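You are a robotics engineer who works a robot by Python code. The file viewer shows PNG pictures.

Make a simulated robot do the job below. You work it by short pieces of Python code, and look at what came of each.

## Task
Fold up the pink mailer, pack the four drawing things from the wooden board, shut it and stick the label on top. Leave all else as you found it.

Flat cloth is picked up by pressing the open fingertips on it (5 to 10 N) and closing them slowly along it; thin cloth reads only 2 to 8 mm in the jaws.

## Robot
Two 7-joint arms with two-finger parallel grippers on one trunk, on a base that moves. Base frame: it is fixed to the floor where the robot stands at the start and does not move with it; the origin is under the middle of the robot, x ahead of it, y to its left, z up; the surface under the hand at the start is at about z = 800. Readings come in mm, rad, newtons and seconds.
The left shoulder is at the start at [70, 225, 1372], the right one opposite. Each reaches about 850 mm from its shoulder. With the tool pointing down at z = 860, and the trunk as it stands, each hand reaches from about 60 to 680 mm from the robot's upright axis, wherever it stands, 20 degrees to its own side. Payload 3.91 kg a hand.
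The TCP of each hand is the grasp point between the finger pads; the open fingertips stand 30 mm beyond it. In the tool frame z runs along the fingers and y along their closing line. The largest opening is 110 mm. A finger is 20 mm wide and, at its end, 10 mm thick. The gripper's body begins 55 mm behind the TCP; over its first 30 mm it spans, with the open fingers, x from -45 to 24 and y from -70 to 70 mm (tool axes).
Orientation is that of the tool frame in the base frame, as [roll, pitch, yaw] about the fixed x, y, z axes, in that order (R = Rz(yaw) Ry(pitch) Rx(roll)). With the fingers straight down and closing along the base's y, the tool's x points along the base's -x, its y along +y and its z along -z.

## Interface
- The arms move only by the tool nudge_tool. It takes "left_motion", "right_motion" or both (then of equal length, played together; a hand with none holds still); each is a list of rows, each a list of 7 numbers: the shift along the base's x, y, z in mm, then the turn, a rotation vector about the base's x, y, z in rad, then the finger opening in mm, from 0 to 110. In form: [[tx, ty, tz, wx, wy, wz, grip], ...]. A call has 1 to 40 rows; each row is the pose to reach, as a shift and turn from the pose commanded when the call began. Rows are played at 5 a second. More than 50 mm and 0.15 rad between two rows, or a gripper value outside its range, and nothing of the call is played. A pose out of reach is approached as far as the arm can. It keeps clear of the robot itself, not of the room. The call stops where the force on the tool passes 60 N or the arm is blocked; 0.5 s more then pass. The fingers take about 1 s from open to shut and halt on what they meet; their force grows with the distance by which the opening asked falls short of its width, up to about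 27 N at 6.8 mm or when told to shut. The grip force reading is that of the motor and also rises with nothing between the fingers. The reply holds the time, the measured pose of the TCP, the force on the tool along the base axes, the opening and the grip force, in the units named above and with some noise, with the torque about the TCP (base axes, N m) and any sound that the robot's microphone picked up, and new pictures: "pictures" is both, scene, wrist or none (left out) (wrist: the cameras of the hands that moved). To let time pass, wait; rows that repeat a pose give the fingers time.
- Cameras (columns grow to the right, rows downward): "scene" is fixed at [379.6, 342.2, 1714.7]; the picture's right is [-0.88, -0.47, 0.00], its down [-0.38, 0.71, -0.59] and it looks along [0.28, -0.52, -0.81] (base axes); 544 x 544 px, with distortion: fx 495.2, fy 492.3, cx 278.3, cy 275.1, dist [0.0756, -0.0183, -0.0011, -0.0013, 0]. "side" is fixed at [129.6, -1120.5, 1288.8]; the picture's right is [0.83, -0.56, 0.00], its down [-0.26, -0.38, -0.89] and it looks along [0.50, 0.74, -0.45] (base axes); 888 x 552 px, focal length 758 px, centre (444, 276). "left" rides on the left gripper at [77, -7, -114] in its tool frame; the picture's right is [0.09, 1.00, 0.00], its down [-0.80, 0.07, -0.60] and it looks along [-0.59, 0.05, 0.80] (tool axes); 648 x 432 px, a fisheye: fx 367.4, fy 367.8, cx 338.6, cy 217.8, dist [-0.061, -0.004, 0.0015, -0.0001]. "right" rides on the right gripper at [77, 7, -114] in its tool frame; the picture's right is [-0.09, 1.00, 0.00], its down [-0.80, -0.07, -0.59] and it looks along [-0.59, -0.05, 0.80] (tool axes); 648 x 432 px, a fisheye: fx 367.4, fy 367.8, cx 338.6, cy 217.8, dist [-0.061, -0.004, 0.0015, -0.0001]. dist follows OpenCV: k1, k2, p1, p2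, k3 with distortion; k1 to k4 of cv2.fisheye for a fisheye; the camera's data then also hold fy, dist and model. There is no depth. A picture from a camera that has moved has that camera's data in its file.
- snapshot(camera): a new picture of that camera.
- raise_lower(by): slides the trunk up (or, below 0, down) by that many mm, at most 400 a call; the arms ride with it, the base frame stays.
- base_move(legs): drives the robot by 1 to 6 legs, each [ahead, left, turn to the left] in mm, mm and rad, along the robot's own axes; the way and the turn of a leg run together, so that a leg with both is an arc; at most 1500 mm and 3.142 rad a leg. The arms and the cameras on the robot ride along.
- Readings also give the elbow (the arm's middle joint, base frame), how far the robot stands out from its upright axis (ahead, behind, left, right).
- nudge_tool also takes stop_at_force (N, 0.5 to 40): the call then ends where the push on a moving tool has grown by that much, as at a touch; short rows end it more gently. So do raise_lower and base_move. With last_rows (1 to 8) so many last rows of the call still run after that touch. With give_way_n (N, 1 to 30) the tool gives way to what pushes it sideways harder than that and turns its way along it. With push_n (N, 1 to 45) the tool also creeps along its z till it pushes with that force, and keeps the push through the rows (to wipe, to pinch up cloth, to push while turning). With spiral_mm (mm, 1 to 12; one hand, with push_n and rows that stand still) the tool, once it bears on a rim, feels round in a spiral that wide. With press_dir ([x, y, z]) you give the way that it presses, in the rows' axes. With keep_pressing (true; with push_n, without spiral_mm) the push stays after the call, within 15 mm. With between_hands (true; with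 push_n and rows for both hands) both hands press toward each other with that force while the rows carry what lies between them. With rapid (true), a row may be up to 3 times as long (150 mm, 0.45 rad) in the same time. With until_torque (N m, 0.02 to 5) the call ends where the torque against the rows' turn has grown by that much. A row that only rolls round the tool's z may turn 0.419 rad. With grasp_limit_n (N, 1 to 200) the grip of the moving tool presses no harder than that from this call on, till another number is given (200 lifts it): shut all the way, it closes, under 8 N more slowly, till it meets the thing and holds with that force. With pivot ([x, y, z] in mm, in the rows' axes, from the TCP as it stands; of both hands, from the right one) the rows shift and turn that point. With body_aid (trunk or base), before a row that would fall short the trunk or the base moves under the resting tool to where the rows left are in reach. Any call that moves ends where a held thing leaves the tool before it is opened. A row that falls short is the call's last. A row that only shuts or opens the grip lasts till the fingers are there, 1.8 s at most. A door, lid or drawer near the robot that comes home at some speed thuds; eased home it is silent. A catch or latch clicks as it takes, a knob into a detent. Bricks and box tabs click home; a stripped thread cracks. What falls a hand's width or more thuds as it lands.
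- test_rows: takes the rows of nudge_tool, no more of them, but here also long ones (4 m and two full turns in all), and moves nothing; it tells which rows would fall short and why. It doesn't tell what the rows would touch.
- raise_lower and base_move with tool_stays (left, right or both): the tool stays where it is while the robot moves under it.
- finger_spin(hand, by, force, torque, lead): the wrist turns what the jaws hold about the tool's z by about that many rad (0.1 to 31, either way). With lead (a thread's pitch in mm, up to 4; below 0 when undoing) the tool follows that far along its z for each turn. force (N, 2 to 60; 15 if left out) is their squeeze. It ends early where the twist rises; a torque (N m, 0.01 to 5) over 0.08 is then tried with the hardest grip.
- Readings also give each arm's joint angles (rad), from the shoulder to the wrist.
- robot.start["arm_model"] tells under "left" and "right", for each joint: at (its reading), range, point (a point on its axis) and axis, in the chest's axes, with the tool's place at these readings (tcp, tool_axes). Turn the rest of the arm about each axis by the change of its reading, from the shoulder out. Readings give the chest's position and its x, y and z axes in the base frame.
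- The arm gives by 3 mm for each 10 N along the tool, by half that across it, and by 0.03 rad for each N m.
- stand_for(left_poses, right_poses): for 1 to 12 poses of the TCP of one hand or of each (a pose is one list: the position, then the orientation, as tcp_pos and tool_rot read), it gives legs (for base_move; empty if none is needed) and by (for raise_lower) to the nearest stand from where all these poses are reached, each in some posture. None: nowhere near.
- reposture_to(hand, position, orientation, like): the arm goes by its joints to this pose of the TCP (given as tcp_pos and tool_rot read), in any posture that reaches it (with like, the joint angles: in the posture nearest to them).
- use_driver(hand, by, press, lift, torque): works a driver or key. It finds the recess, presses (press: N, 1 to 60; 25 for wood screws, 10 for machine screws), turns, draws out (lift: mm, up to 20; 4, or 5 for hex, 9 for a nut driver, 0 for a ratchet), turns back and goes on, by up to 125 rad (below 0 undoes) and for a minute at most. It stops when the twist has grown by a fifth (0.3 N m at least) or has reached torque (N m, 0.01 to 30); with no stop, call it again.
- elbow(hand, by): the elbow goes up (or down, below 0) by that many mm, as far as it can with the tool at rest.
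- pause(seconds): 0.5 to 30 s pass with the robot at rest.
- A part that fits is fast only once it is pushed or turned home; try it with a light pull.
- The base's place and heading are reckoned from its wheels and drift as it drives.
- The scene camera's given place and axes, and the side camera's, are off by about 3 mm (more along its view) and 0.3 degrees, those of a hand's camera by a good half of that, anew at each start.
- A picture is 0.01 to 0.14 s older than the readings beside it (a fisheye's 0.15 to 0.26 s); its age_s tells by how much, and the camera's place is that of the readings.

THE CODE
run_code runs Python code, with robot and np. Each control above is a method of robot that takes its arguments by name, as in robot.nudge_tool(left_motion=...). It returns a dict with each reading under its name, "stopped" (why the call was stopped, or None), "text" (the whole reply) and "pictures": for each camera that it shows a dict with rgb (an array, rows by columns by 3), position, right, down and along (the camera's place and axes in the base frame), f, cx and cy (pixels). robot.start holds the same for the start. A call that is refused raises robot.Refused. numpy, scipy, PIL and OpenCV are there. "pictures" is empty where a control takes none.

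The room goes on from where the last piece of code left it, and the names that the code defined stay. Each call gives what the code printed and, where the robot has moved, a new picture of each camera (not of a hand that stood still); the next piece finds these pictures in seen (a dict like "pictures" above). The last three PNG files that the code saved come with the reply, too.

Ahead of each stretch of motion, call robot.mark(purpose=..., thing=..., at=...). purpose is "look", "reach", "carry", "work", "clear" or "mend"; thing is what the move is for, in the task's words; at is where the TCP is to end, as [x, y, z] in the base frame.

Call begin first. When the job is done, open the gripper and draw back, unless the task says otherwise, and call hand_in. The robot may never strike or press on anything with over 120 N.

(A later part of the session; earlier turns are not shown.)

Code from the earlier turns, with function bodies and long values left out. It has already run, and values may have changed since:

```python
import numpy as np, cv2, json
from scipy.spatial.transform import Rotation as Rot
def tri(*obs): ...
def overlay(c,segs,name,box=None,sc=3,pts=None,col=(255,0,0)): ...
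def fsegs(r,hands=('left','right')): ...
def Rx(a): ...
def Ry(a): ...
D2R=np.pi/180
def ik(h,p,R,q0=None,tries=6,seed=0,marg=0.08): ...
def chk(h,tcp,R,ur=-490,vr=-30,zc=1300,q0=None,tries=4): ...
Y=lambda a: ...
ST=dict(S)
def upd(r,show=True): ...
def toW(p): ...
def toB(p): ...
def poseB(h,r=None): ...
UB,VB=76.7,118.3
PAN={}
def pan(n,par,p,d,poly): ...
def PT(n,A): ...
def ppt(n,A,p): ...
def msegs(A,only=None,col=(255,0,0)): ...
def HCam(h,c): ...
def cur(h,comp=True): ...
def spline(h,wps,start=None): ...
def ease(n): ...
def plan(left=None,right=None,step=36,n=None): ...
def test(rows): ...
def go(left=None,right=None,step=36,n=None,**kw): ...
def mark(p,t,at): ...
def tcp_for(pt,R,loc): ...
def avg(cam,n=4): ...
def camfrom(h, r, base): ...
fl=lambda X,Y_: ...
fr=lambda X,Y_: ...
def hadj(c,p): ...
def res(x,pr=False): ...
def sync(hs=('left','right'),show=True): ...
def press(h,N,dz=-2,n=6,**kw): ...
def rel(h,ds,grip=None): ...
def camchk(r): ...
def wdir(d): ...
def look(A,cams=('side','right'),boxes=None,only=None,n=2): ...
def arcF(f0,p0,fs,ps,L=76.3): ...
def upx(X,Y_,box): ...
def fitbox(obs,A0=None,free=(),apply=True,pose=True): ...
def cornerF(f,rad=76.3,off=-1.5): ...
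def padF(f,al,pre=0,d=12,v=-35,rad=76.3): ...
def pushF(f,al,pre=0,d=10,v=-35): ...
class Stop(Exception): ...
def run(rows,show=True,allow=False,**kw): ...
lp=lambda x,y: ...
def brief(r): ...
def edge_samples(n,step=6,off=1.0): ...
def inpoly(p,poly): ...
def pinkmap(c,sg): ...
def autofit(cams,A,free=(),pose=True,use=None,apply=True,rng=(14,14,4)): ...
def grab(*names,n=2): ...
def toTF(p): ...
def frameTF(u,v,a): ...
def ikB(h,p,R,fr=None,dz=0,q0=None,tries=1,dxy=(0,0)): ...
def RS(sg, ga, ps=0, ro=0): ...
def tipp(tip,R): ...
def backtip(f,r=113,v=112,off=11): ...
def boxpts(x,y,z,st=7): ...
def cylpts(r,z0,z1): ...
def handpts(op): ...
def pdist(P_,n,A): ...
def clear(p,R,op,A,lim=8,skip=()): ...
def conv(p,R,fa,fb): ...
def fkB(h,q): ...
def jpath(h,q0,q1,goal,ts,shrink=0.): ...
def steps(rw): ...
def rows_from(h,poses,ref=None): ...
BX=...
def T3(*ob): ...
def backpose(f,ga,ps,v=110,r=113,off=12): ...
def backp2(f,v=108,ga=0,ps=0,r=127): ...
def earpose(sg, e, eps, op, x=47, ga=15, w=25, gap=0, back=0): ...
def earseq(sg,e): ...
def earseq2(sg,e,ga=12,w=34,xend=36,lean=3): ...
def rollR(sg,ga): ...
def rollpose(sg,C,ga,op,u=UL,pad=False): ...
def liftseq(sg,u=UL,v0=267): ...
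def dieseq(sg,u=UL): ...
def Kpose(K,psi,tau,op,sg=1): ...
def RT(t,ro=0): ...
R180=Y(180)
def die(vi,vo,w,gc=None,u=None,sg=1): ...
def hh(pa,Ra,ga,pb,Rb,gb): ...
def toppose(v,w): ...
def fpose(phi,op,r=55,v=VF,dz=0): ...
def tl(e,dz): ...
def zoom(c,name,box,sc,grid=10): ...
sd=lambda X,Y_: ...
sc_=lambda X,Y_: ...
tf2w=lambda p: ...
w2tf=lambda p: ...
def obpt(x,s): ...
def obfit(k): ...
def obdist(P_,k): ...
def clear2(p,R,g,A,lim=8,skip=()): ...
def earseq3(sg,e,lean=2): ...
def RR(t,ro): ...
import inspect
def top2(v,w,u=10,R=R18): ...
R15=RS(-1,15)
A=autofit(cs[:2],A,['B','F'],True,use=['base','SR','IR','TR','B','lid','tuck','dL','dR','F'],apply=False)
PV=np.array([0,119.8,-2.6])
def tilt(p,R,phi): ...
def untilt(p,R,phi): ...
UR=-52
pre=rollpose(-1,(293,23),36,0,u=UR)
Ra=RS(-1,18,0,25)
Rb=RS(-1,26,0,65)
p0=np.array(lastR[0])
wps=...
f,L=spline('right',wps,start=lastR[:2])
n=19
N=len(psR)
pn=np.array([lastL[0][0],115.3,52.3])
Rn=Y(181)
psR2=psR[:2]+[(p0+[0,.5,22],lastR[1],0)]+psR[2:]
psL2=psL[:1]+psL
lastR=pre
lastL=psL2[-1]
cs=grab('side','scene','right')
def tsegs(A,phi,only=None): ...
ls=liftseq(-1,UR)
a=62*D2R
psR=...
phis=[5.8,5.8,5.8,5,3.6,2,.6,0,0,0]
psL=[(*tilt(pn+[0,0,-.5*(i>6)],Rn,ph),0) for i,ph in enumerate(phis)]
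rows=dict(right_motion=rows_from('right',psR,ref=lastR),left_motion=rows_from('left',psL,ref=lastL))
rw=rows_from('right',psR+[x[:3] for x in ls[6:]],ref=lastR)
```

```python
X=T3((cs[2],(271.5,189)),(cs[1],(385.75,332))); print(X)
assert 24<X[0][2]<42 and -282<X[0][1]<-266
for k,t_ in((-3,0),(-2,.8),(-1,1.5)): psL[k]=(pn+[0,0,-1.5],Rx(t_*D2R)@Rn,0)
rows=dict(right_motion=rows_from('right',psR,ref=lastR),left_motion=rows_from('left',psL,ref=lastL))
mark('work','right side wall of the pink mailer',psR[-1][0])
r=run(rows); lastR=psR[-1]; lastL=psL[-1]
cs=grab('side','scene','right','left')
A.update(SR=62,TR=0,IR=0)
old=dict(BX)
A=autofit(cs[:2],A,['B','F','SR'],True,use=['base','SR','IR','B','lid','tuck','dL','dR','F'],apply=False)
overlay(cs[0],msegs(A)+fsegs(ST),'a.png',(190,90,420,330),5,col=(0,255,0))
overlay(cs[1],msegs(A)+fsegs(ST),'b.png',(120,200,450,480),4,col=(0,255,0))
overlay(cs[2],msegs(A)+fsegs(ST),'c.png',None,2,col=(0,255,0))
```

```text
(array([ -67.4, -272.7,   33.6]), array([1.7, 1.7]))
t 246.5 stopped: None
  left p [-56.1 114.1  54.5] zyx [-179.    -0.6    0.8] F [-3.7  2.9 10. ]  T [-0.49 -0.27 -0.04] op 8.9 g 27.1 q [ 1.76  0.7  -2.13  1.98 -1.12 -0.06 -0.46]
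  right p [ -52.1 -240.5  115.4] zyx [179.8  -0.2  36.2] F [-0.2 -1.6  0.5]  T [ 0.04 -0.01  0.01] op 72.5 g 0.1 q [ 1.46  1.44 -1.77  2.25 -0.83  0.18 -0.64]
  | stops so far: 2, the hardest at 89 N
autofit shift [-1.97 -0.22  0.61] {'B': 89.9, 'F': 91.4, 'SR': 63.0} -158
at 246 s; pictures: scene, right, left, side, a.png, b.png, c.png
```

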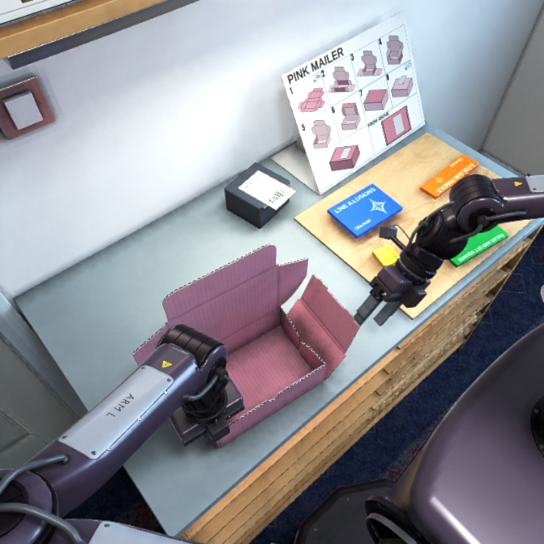

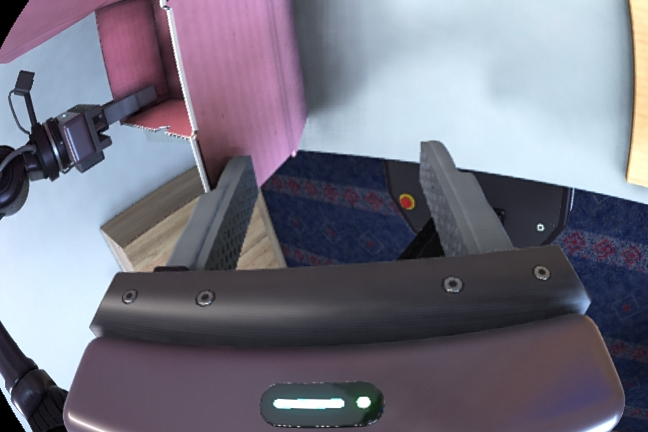

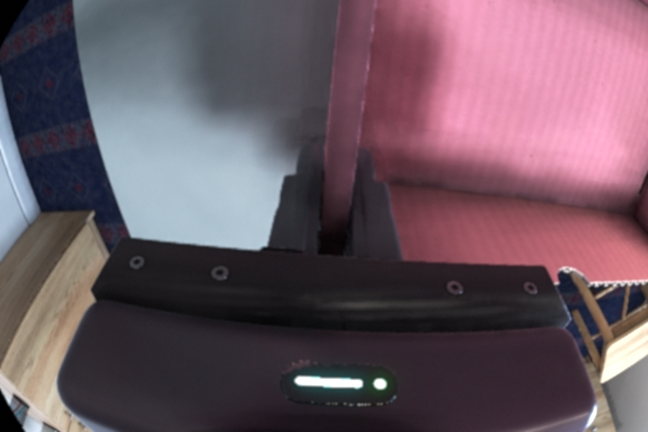

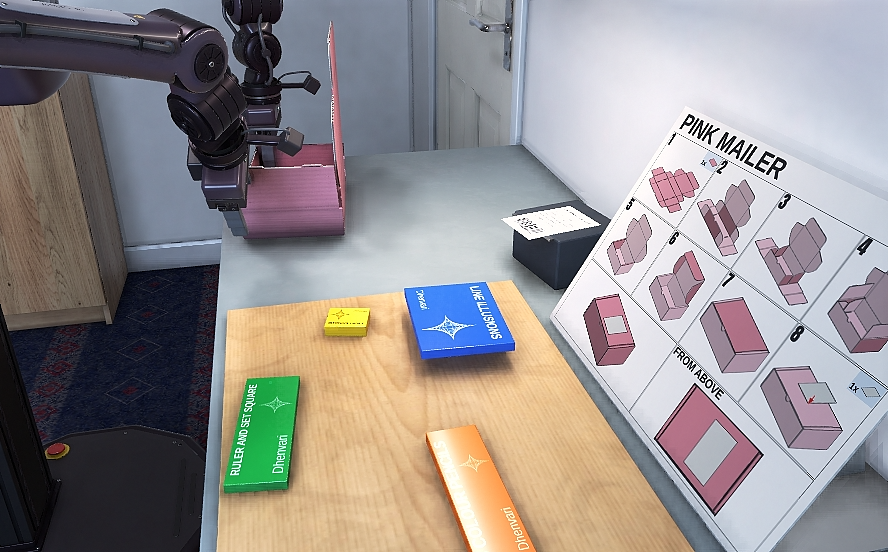

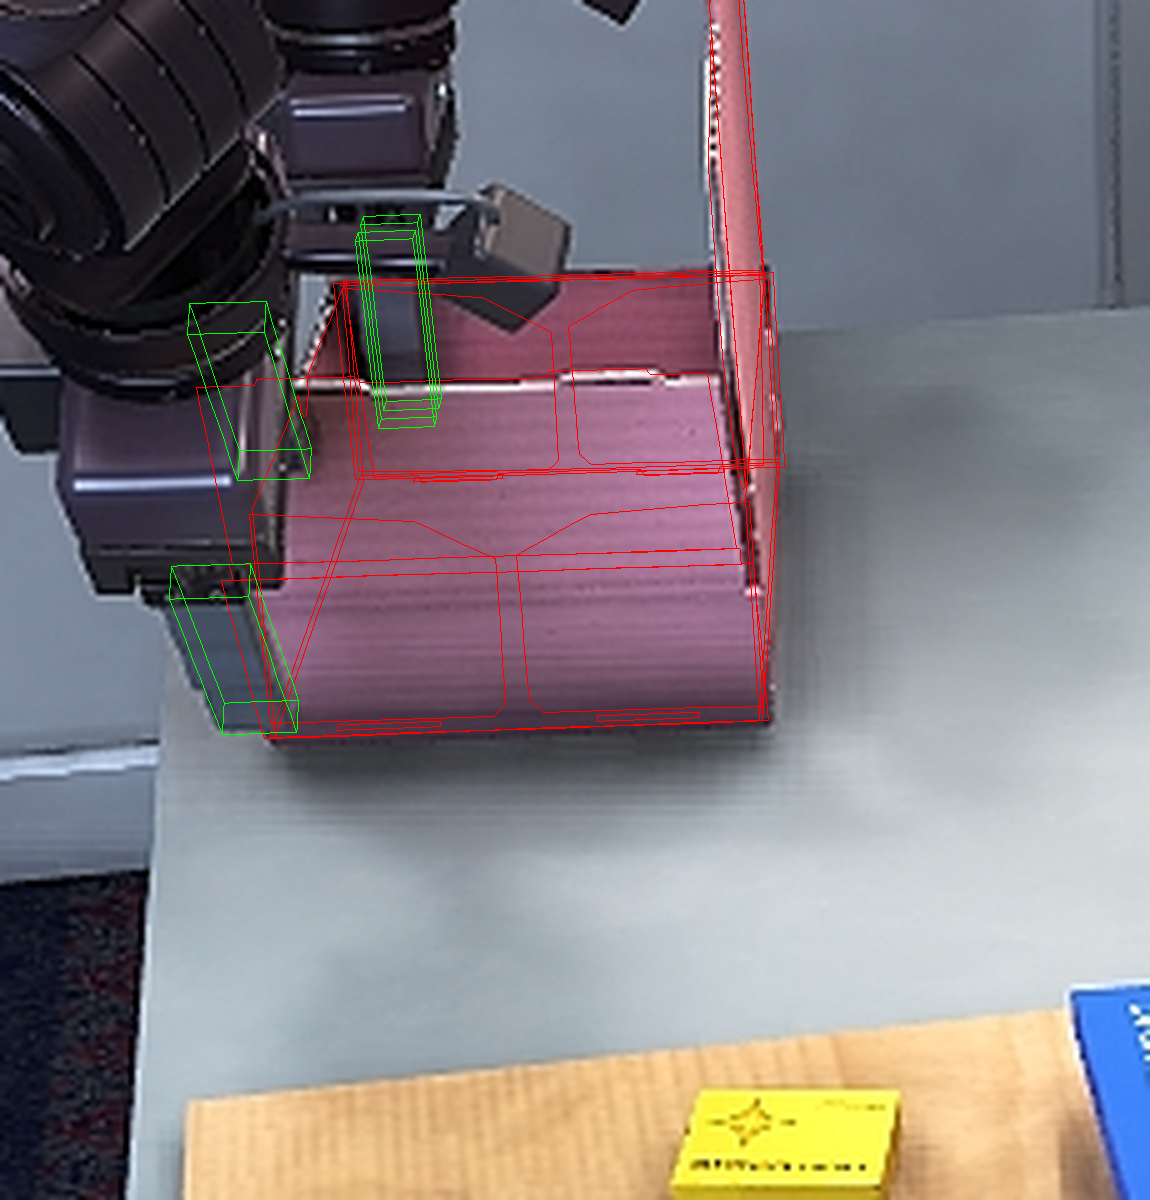

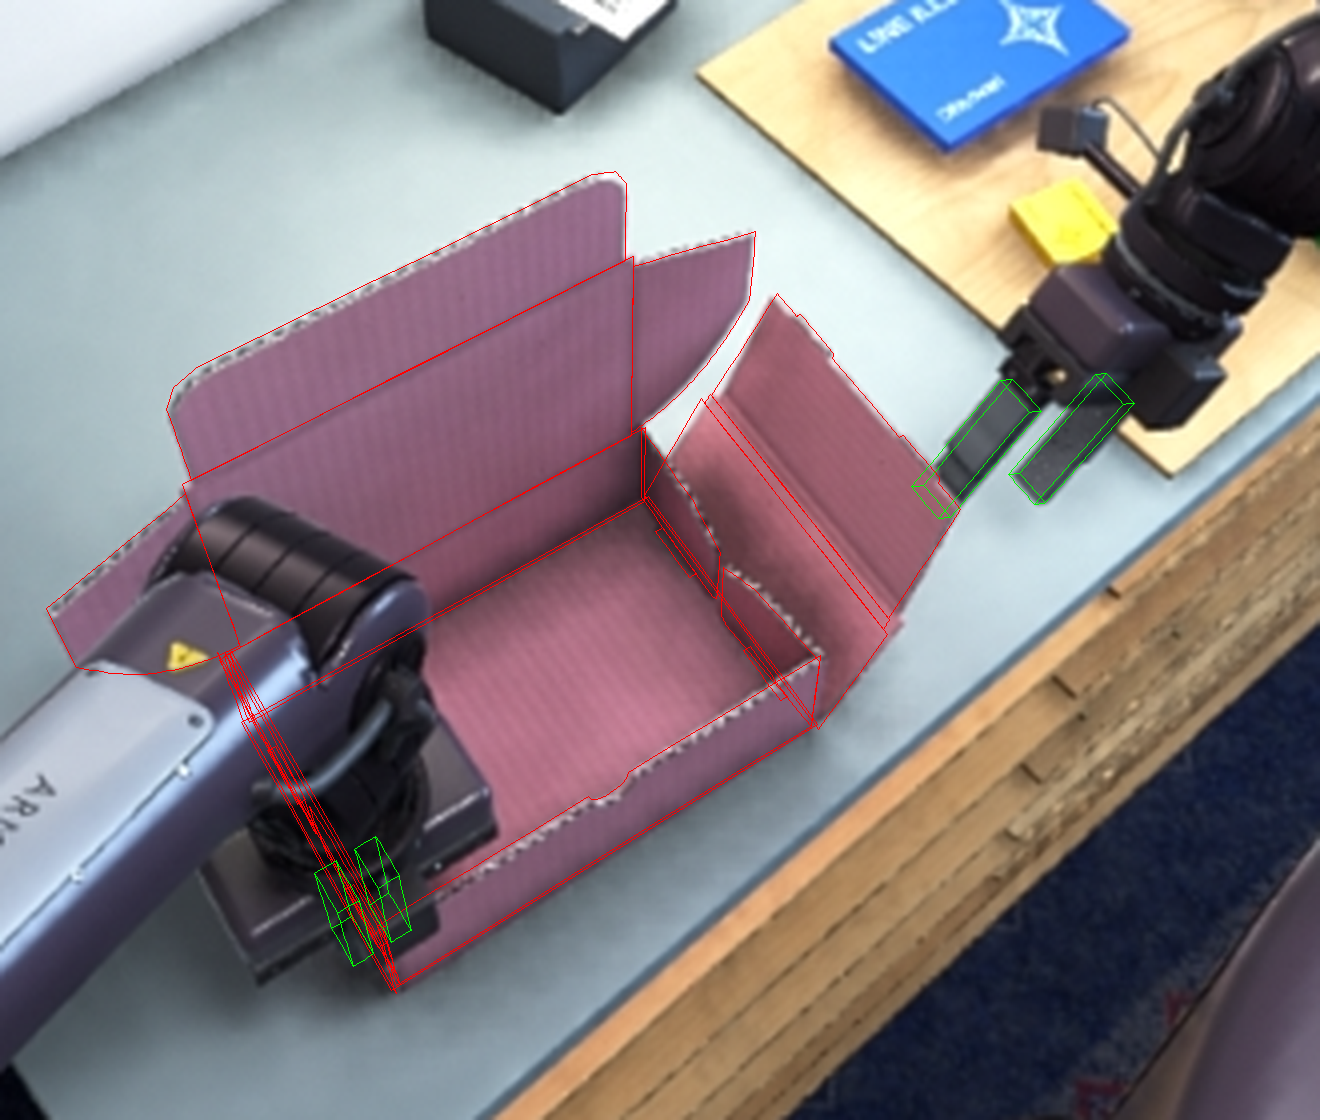

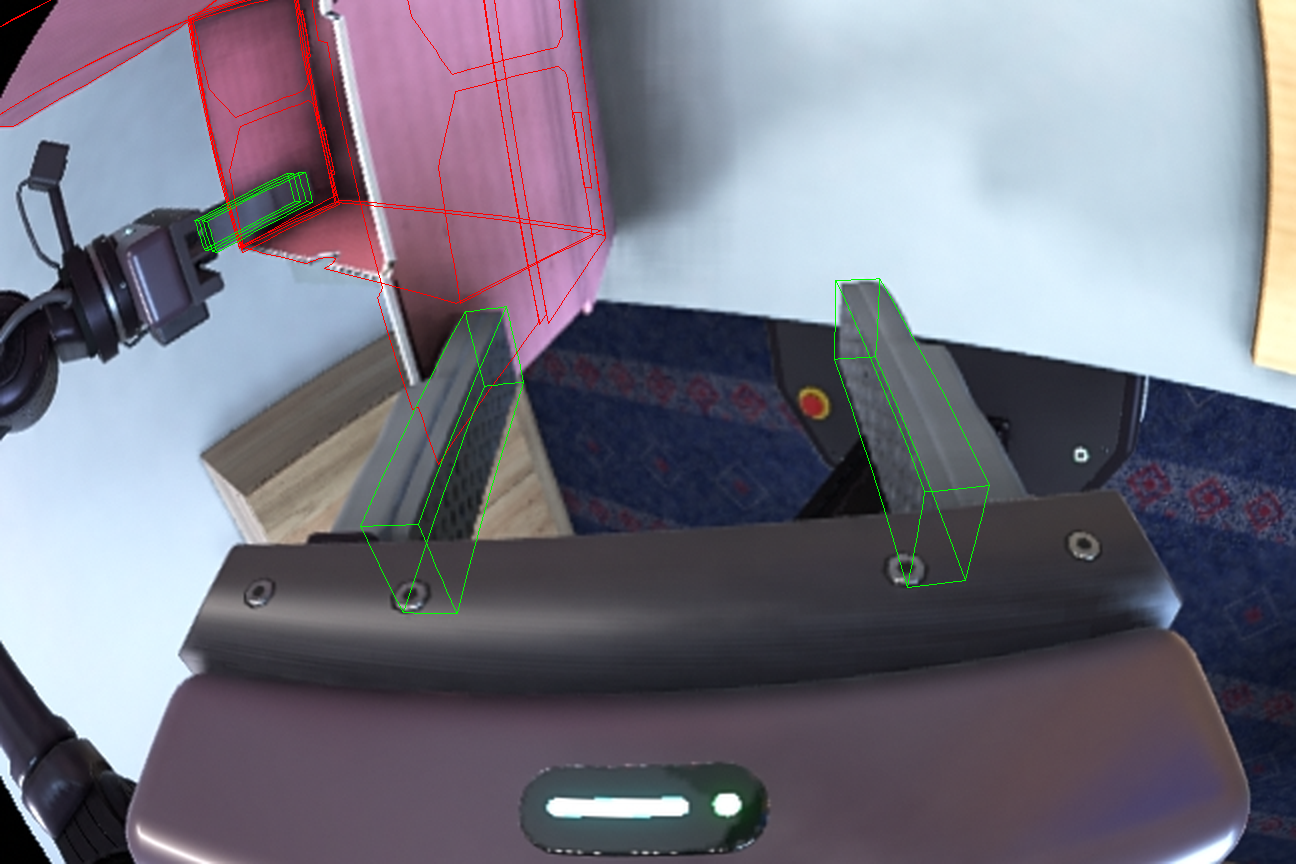

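```python
old=dict(BX); old['c']=BX['c'].copy()
A.update(SR=56,IR=8)
A=autofit(cs[:2],A,['B','F','SR','IR'],True,use=['base','SR','IR','B','lid','tuck','dL','dR','F'],apply=True)
lastL=(*conv(lastL[0],lastL[1],old,BX),0); lastR=(*conv(lastR[0],lastR[1],old,BX),72)
print(poseB('left')[0],lastL[0],lastR[0])
psR=[]
for al,rc,ga,op in [(70,137,60,66),(78,136,66,62),(85,135,71,60),(90,135,76,60)]:
    a=al*D2R; psR.append(rollpose(-1,np.array([VB,-1.3])+rc*np.array([np.cos(a),np.sin(a)])+1.3*np.array([np.sin(a),-np.cos(a)]),ga,op,UR))
for be,ga in [(102,82),(115,88),(128,90),(141,90),(154,90),(167,90),(178,90)]:
    b=be*D2R; psR.append(rollpose(-1,np.array([VB,73.4])+60*np.array([np.cos(b),np.sin(b)])+1.3*np.array([np.sin(b),-np.cos(b)]),ga,60,UR))
def dieR(si,so,w,gc=None,tl=0): 
    R=Rx(-tl*D2R)@R180; return (tcp_for((UR,-(si+so)/2,w),R,(0,0,30)),R,(so-si-1) if gc is None else gc)
psR+=[dieR(69,125,68),dieR(73,122.5,58),dieR(79,121.5,49.4)]
for p,R,g in psR: print(p.round(1),g,[c for c in clear2(p,R,g,A,10,skip=('IR','TR','SR'))],hh(p,R,g,*poseB('left'),9)[0])
rw=rows_from('right',psR,ref=lastR); print(steps(rw)); print(robot.test_rows(right_motion=rw)['text'])
```

```text
autofit shift [11.18 -0.49  0.51] {'B': 92.6, 'F': 81.2, 'SR': 34.1, 'IR': 46.0} -140
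[-66.3  115.15  54.47] [-66.38 116.38  50.8 ] [ -65.29 -238.71  117.4 ]
[ -52.  -219.1  131.2] 66 [] 227.5
[ -52. -198.  142.] 62 [] 209.0
[ -52.  -179.4  148.3] 60 [] 192.4
[ -52.  -166.2  153. ] 60 [] 180.7
[ -52.  -151.4  156.4] 60 [] 166.7
[ -52.  -135.6  156.9] 60 [] 144.2
[ -52.  -122.9  151.5] 60 [('cam', 'tuck', 8.0)] 128.6
[ -52.  -113.   142.2] 60 [('cam', 'tuck', 7.8)] 118.8
[ -52.  -105.4  130.9] 60 [('cam', 'tuck', 8.4)] 112.0
[ -52.  -100.6  118.2] 60 [('cam', 'tuck', 9.1)] 109.1
[-52.  -98.9 106.8] 60 [('cam', 'tuck', 9.8)] 107.3
[-52. -97.  98.] 55 [('f+', 'eFR', 9.6)] 104.8
[-52.  -97.8  88. ] 48.5 [('f+', 'eFR', 7.0)] 105.5
[ -52.  -100.2   79.4] 41.5 [('f+', 'eFR', 6.0)] 107.1
(np.float64(27.46206956380233), np.float64(0.10508976984317064))
every row is in reach
at 246 s; pictures: scene, side
```

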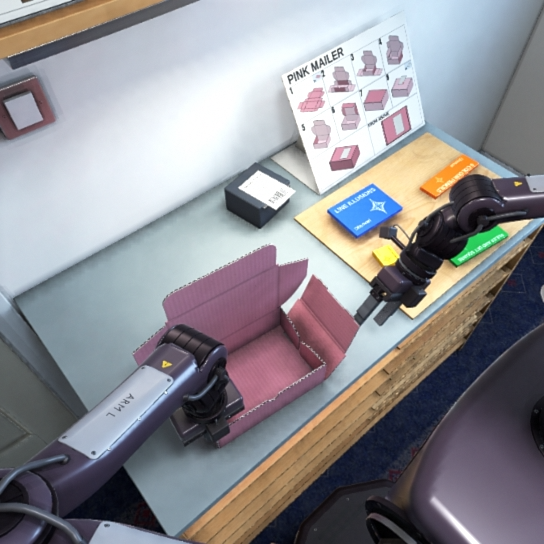

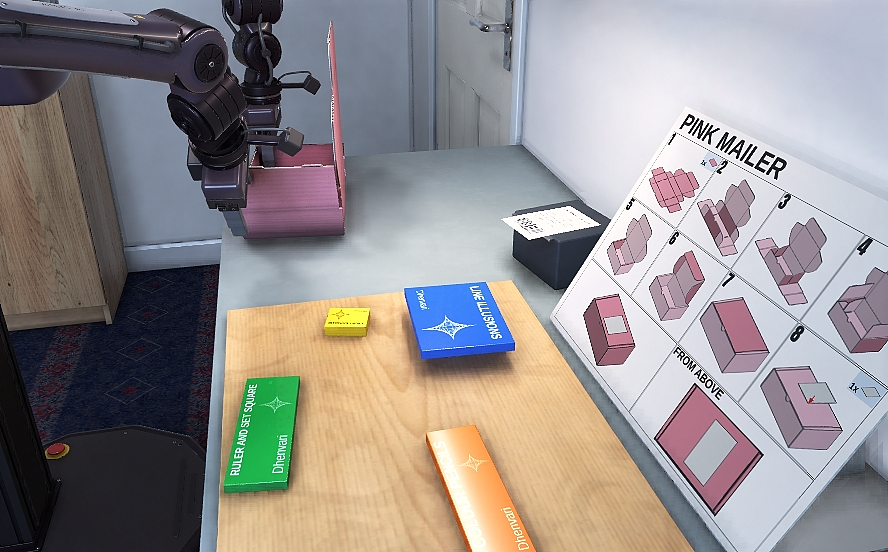

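```python
bad=dict(BX); bad['c']=BX['c'].copy()
BX.update(old); BX['c']=old['c'].copy()
lastL=(*conv(lastL[0],lastL[1],bad,BX),0); lastR=(*conv(lastR[0],lastR[1],bad,BX),72)
A.update(B=90.4,F=90,SR=57,IR=7,TR=0)
def refit(cs,free=(),use=('base','B','lid','tuck','dL','dR','F'),lim=6):
    global A,lastL,lastR
    o=dict(BX); o['c']=BX['c'].copy(); A2=autofit(cs[:2],A,free,True,use=list(use),apply=True)
    if np.linalg.norm(BX['c']-o['c'])>lim: BX.update(o); print('rejected'); return
    A=A2; lastL=(*conv(lastL[0],lastL[1],o,BX),lastL[2]); lastR=(*conv(lastR[0],lastR[1],o,BX),lastR[2])
refit(cs)
print(poseB('left')[0],lastL[0],lastR[0])
overlay(cs[1],msegs(A)+fsegs(ST),'b.png',(120,200,450,480),4,col=(0,255,0))
overlay(cs[0],msegs(A)+fsegs(ST),'a.png',(190,10,420,260),4,col=(0,255,0))
```

```text
autofit shift [ 0.3  -0.21  0.55] {} -115
[-55.34 114.81  54.47] [-55.42 116.04  50.8 ] [ -54.58 -239.06  117.4 ]
at 246 s; pictures: b.png, a.png
```

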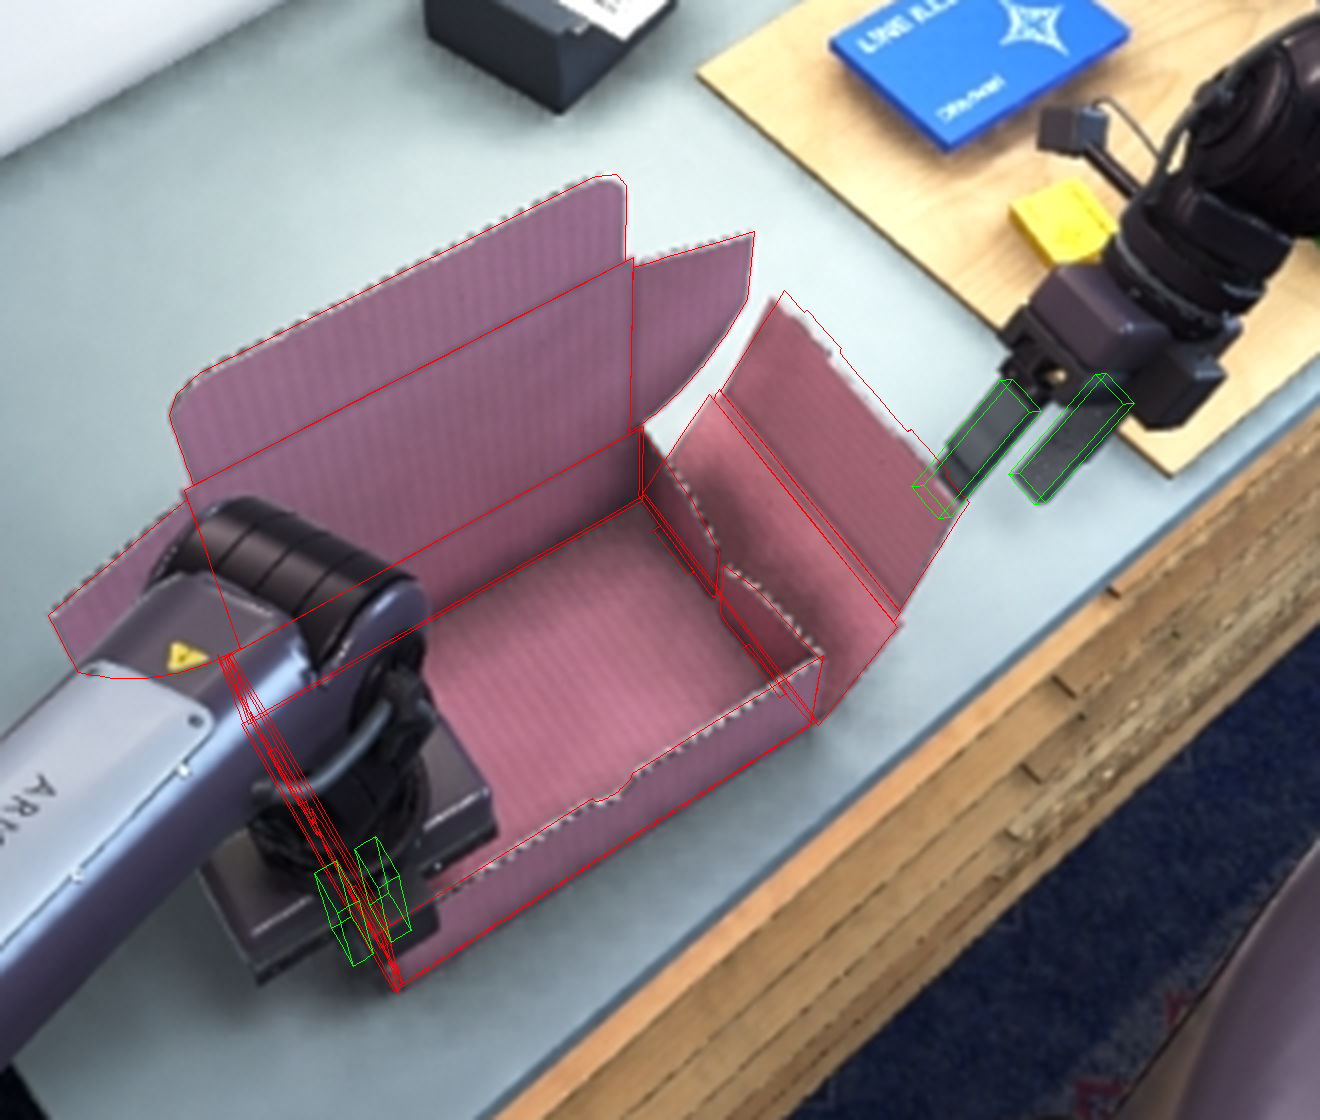

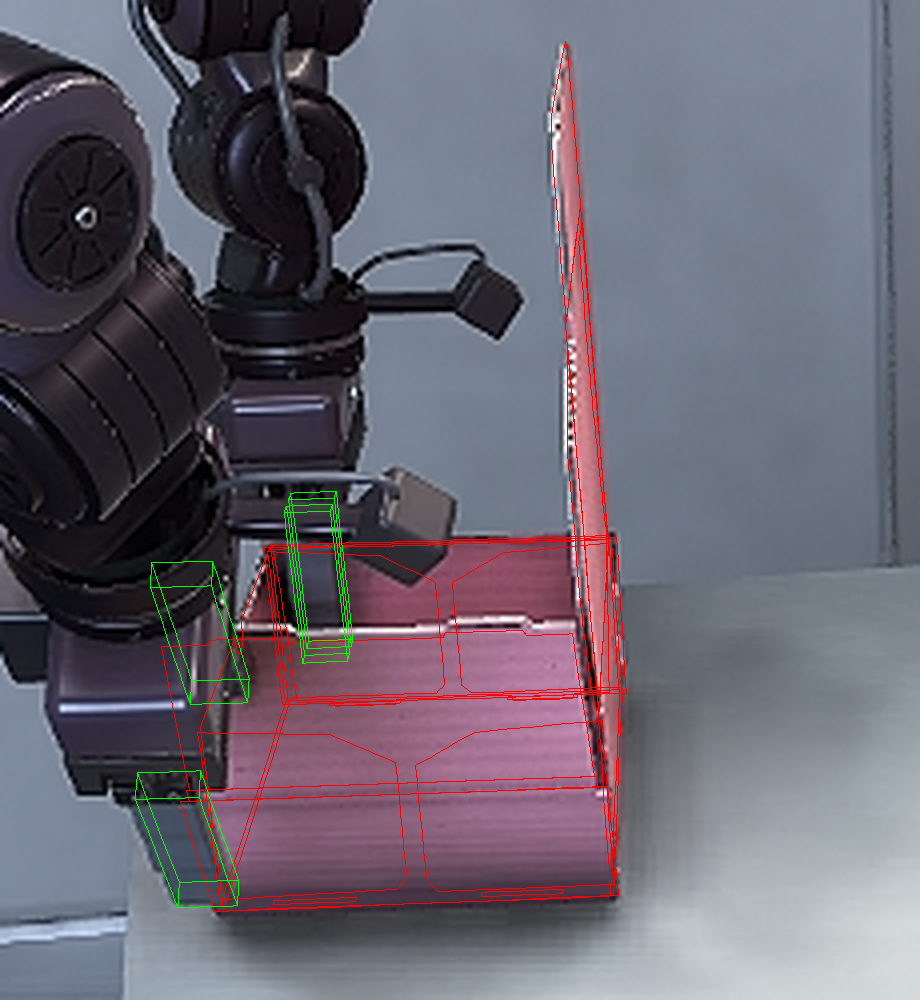

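```python
UR=-54
psR=[(np.array([UR,p[1],p[2]]),R,g) for p,R,g in psR]
rw=rows_from('right',psR,ref=lastR)
mark('work','right inner wall of the pink mailer',psR[-1][0])
r=run(dict(right_motion=rw),stop_at_force=7)
if not r['stopped']: lastR=psR[-1]
cs=grab('side','scene','right','left')
A.update(SR=90,TR=12,IR=118)
autofit(cs[:2],A,['B'],True,use=['base','B','lid','tuck','dL','dR','F'],apply=False)
overlay(cs[0],msegs(A)+fsegs(ST),'a.png',(200,100,380,270),6,col=(0,255,0))
overlay(cs[1],msegs(A)+fsegs(ST),'b.png',(170,250,380,450),5,col=(0,255,0))
overlay(cs[2],msegs(A)+fsegs(ST),'c.png',None,2,col=(0,255,0))
```

```text
t 255.1 stopped: stopped in row 14 (right hand): the force on the tool changed by as much as was asked; the commanded pose now lies on the row's line, as far along as the tool got
  left p [-53.3 115.   54.8] zyx [-179.8   -0.4    0.7] F [-0.3  2.1  2.5]  T [-0.26 -0.12 -0.08] op 8.9 g 26.7 q [ 1.76  0.7  -2.13  1.99 -1.12 -0.05 -0.46]
  right p [-53.8 -96.1  90. ] zyx [-180.     0.3    0. ] F [ 0.7 -2.8 -1.1]  T [ 0.01 -0.    0.  ] op 42.7 g 3.3 q [ 1.79  0.32 -2.    1.96 -1.16  0.06  0.17]
  | stops so far: 2, the hardest at 89 N
  | stopped in row 14 (right hand): the force on the tool changed by as much as was asked; the commanded pose now lies on the row's line, as far along as the tool got
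autofit shift [1.9  0.97 0.06] {'B': 90.5} -92
at 255 s; pictures: scene, right, side, a.png, b.png, c.png
```

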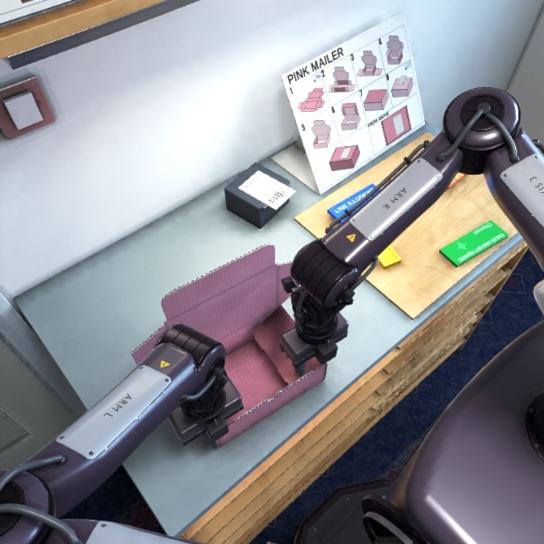

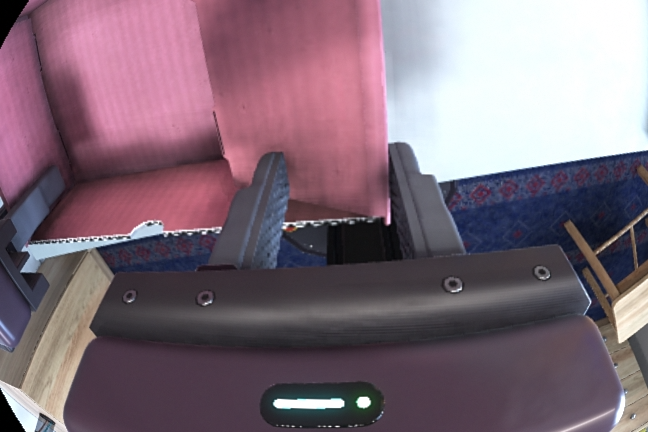

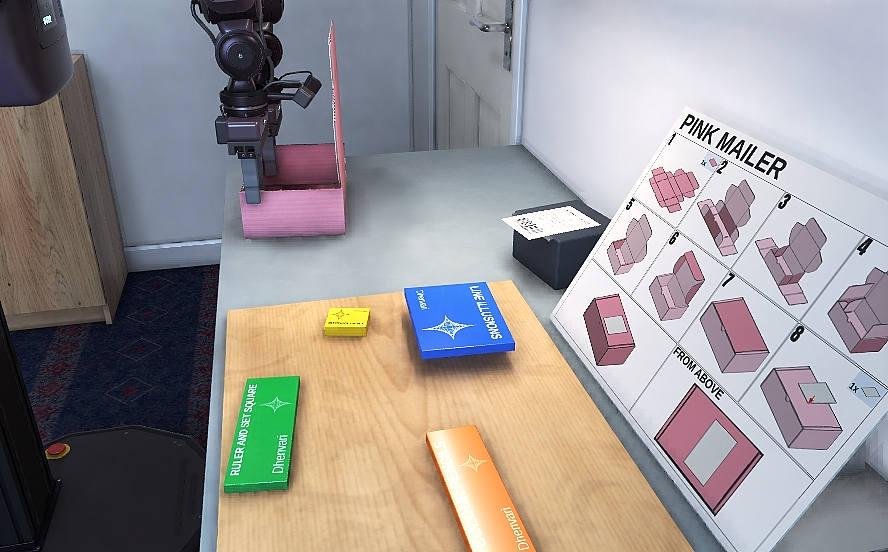

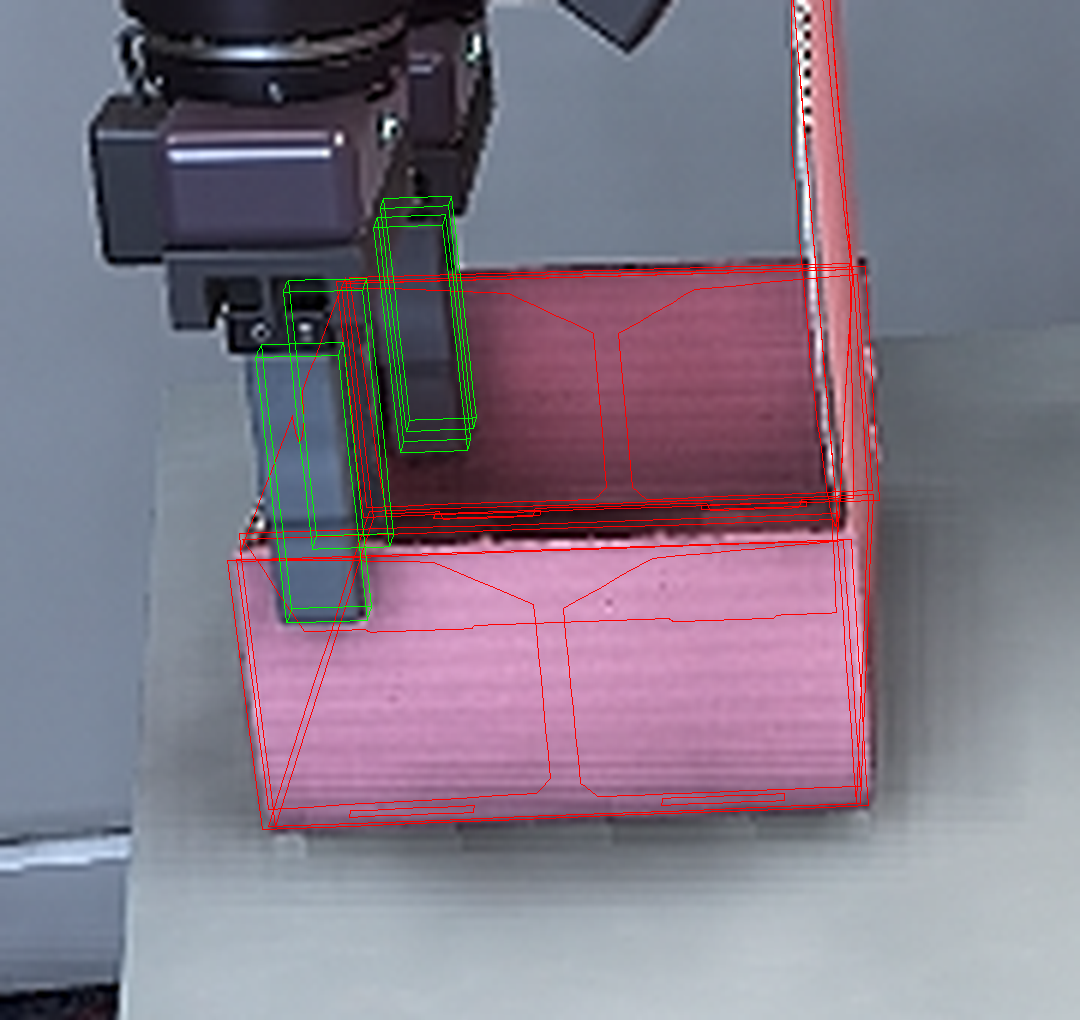

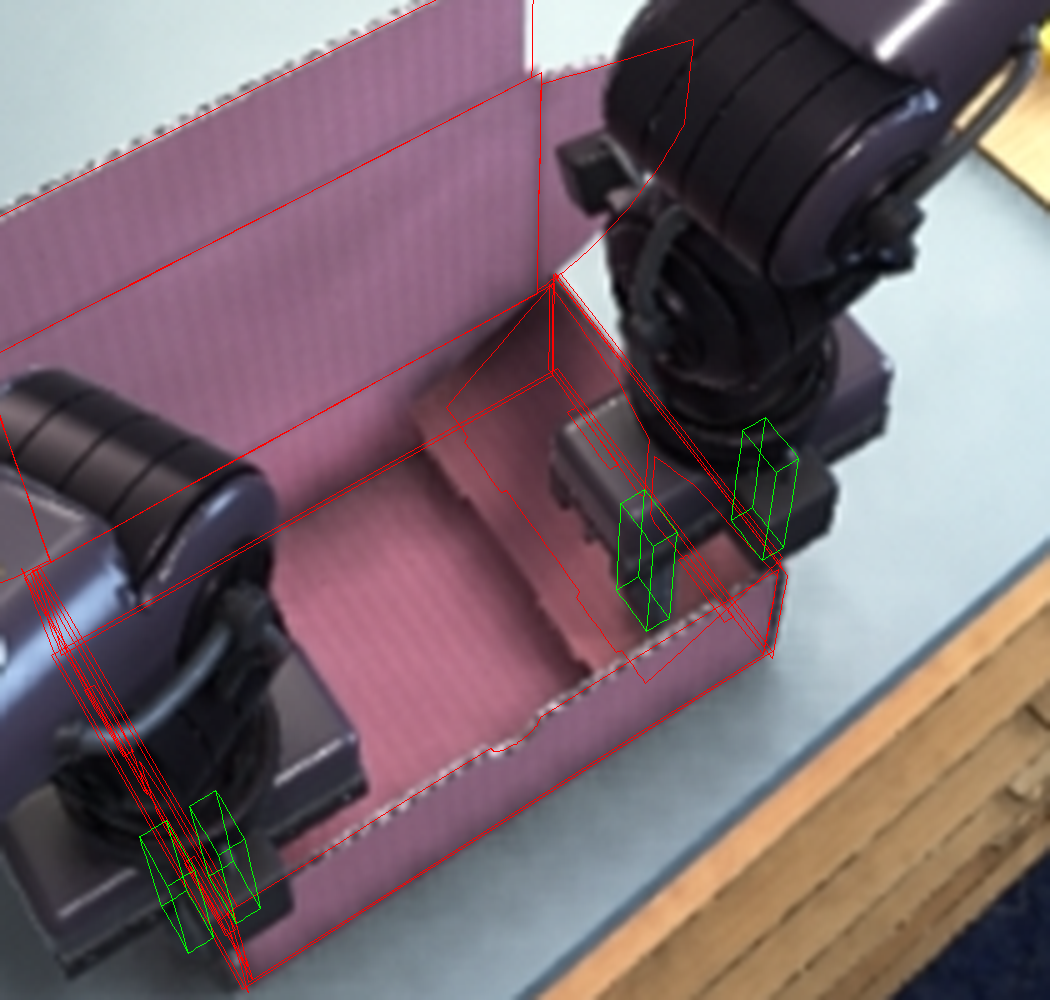

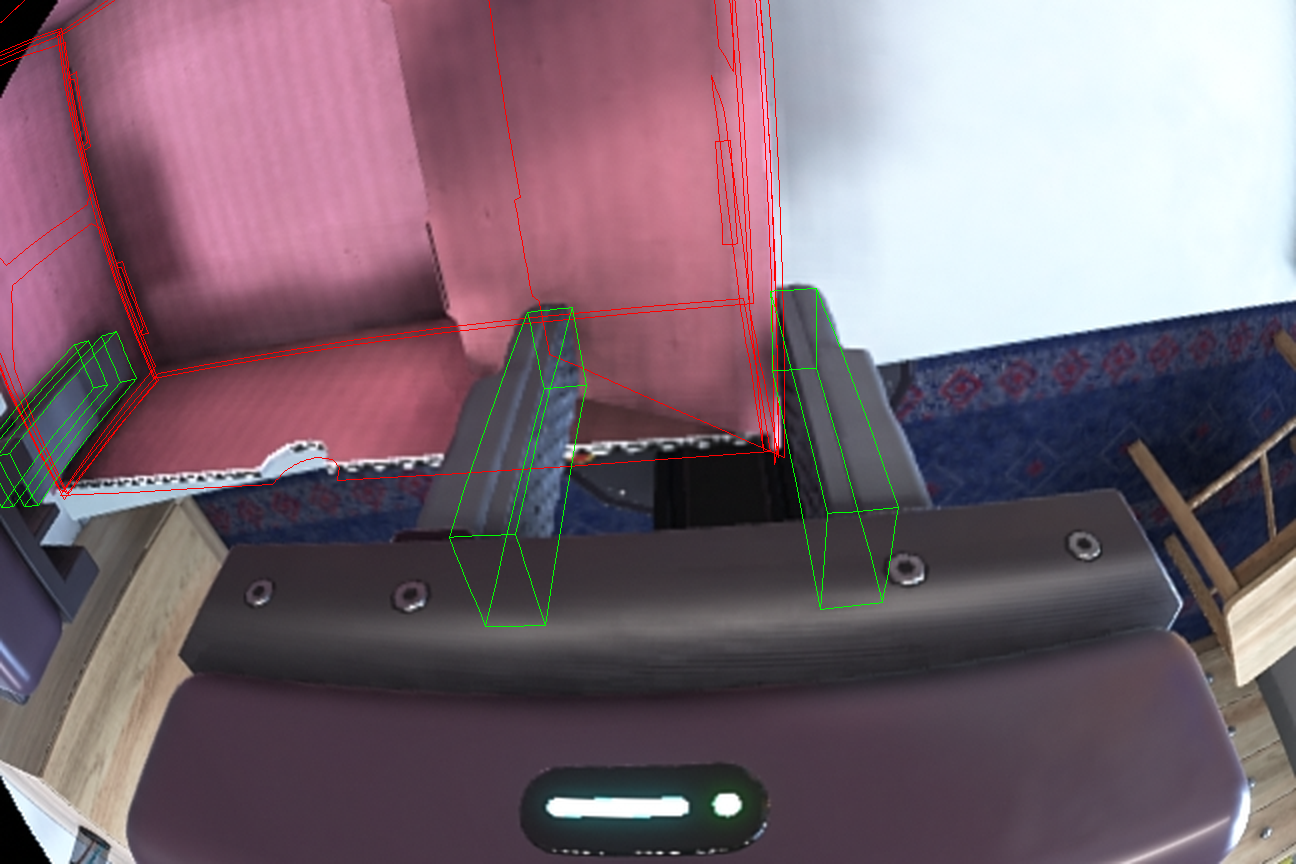

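```python
refit(cs)
p,R=cur('right'); lastR=(p,R,42); print(p,poseB('left')[0])
seq=[(78.5,55),(82,50.5),(85.5,46.2),(89,42.7),(92.5,39.8),(96,37.4),(99.5,35.4),(103,33.6),(106.5,32),(109,30.6)]
psR=[]
for i,(si,w) in enumerate(seq):
    so=120.6; psR.append(dieR(si,so,w,gc=so-si-1-min(4,i*.8)))
psR+=[dieR(110,120,29.5,gc=0,tl=1),dieR(110,120,29,gc=0,tl=2),dieR(110,120,29,gc=0,tl=2)]
for p,R,g in psR: print(p.round(1),round(g,1))
rw=rows_from('right',psR,ref=lastR); print(steps(rw))
mark('work','right inner wall of the pink mailer',psR[-1][0])
r=run(dict(right_motion=rw),stop_at_force=16)
if not r['stopped']: lastR=psR[-1]
cs=grab('side','scene','right','left')
A.update(SR=90,TR=60,IR=120)
autofit(cs[:2],A,['B'],True,use=['base','B','lid','tuck','dL','dR','F'],apply=False)
overlay(cs[0],msegs(A)+fsegs(ST),'a.png',(200,100,380,270),6,col=(0,255,0))
overlay(cs[3],msegs(A)+fsegs(ST),'b.png',(340,0,648,330),3.5,col=(0,255,0))
overlay(cs[2],msegs(A)+fsegs(ST),'c.png',None,2,col=(0,255,0))
```

```text
autofit shift [1.58 1.   0.06] {} -92
[-55.62 -96.62  90.3 ] [-54.75 114.08  54.77]
[-54.  -99.6  85. ] 41.1
[ -54.  -101.3   80.5] 36.8
[ -54.  -103.    76.2] 32.5
[ -54.  -104.8   72.7] 28.2
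[ -54.  -106.6   69.8] 23.9
[ -54.  -108.3   67.4] 19.6
[ -54.  -110.    65.4] 16.1
[ -54.  -111.8   63.6] 12.6
[ -54.  -113.6   62. ] 9.1
[ -54.  -114.8   60.6] 6.6
[ -54.  -114.5   59.5] 0
[ -54. -114.   59.] 0
[ -54. -114.   59.] 0
(np.float64(6.269626435208144), np.float64(0.017453292519943306))
t 256.8 stopped: stopped in row 5 (right hand): the force on the tool changed by as much as was asked; the commanded pose now lies on the row's line, as far along as the tool got
  left p [-55.1 114.3  54.8] zyx [-179.5   -0.5    0.4] F [-0.9  2.9  3. ]  T [-0.26  0.04 -0.01] op 8.9 g 27.0 q [ 1.76  0.7  -2.13  1.99 -1.12 -0.05 -0.46]
  right p [ -53.7 -107.8   76.4] zyx [-179.7   -0.2   -0.3] F [-1.1 -2.  -0.3]  T [ 0.02 -0.04 -0.02] op 23.3 g 3.6 q [ 1.77  0.34 -2.03  1.96 -1.15  0.02  0.14]
  | stops so far: 2, the hardest at 89 N
  | stopped in row 5 (right hand): the force on the tool changed by as much as was asked; the commanded pose now lies on the row's line, as far along as the tool got
autofit shift [0.6  0.45 0.37] {'B': 90.5} -92
at 257 s; pictures: scene, right, side, a.png, b.png, c.png
```

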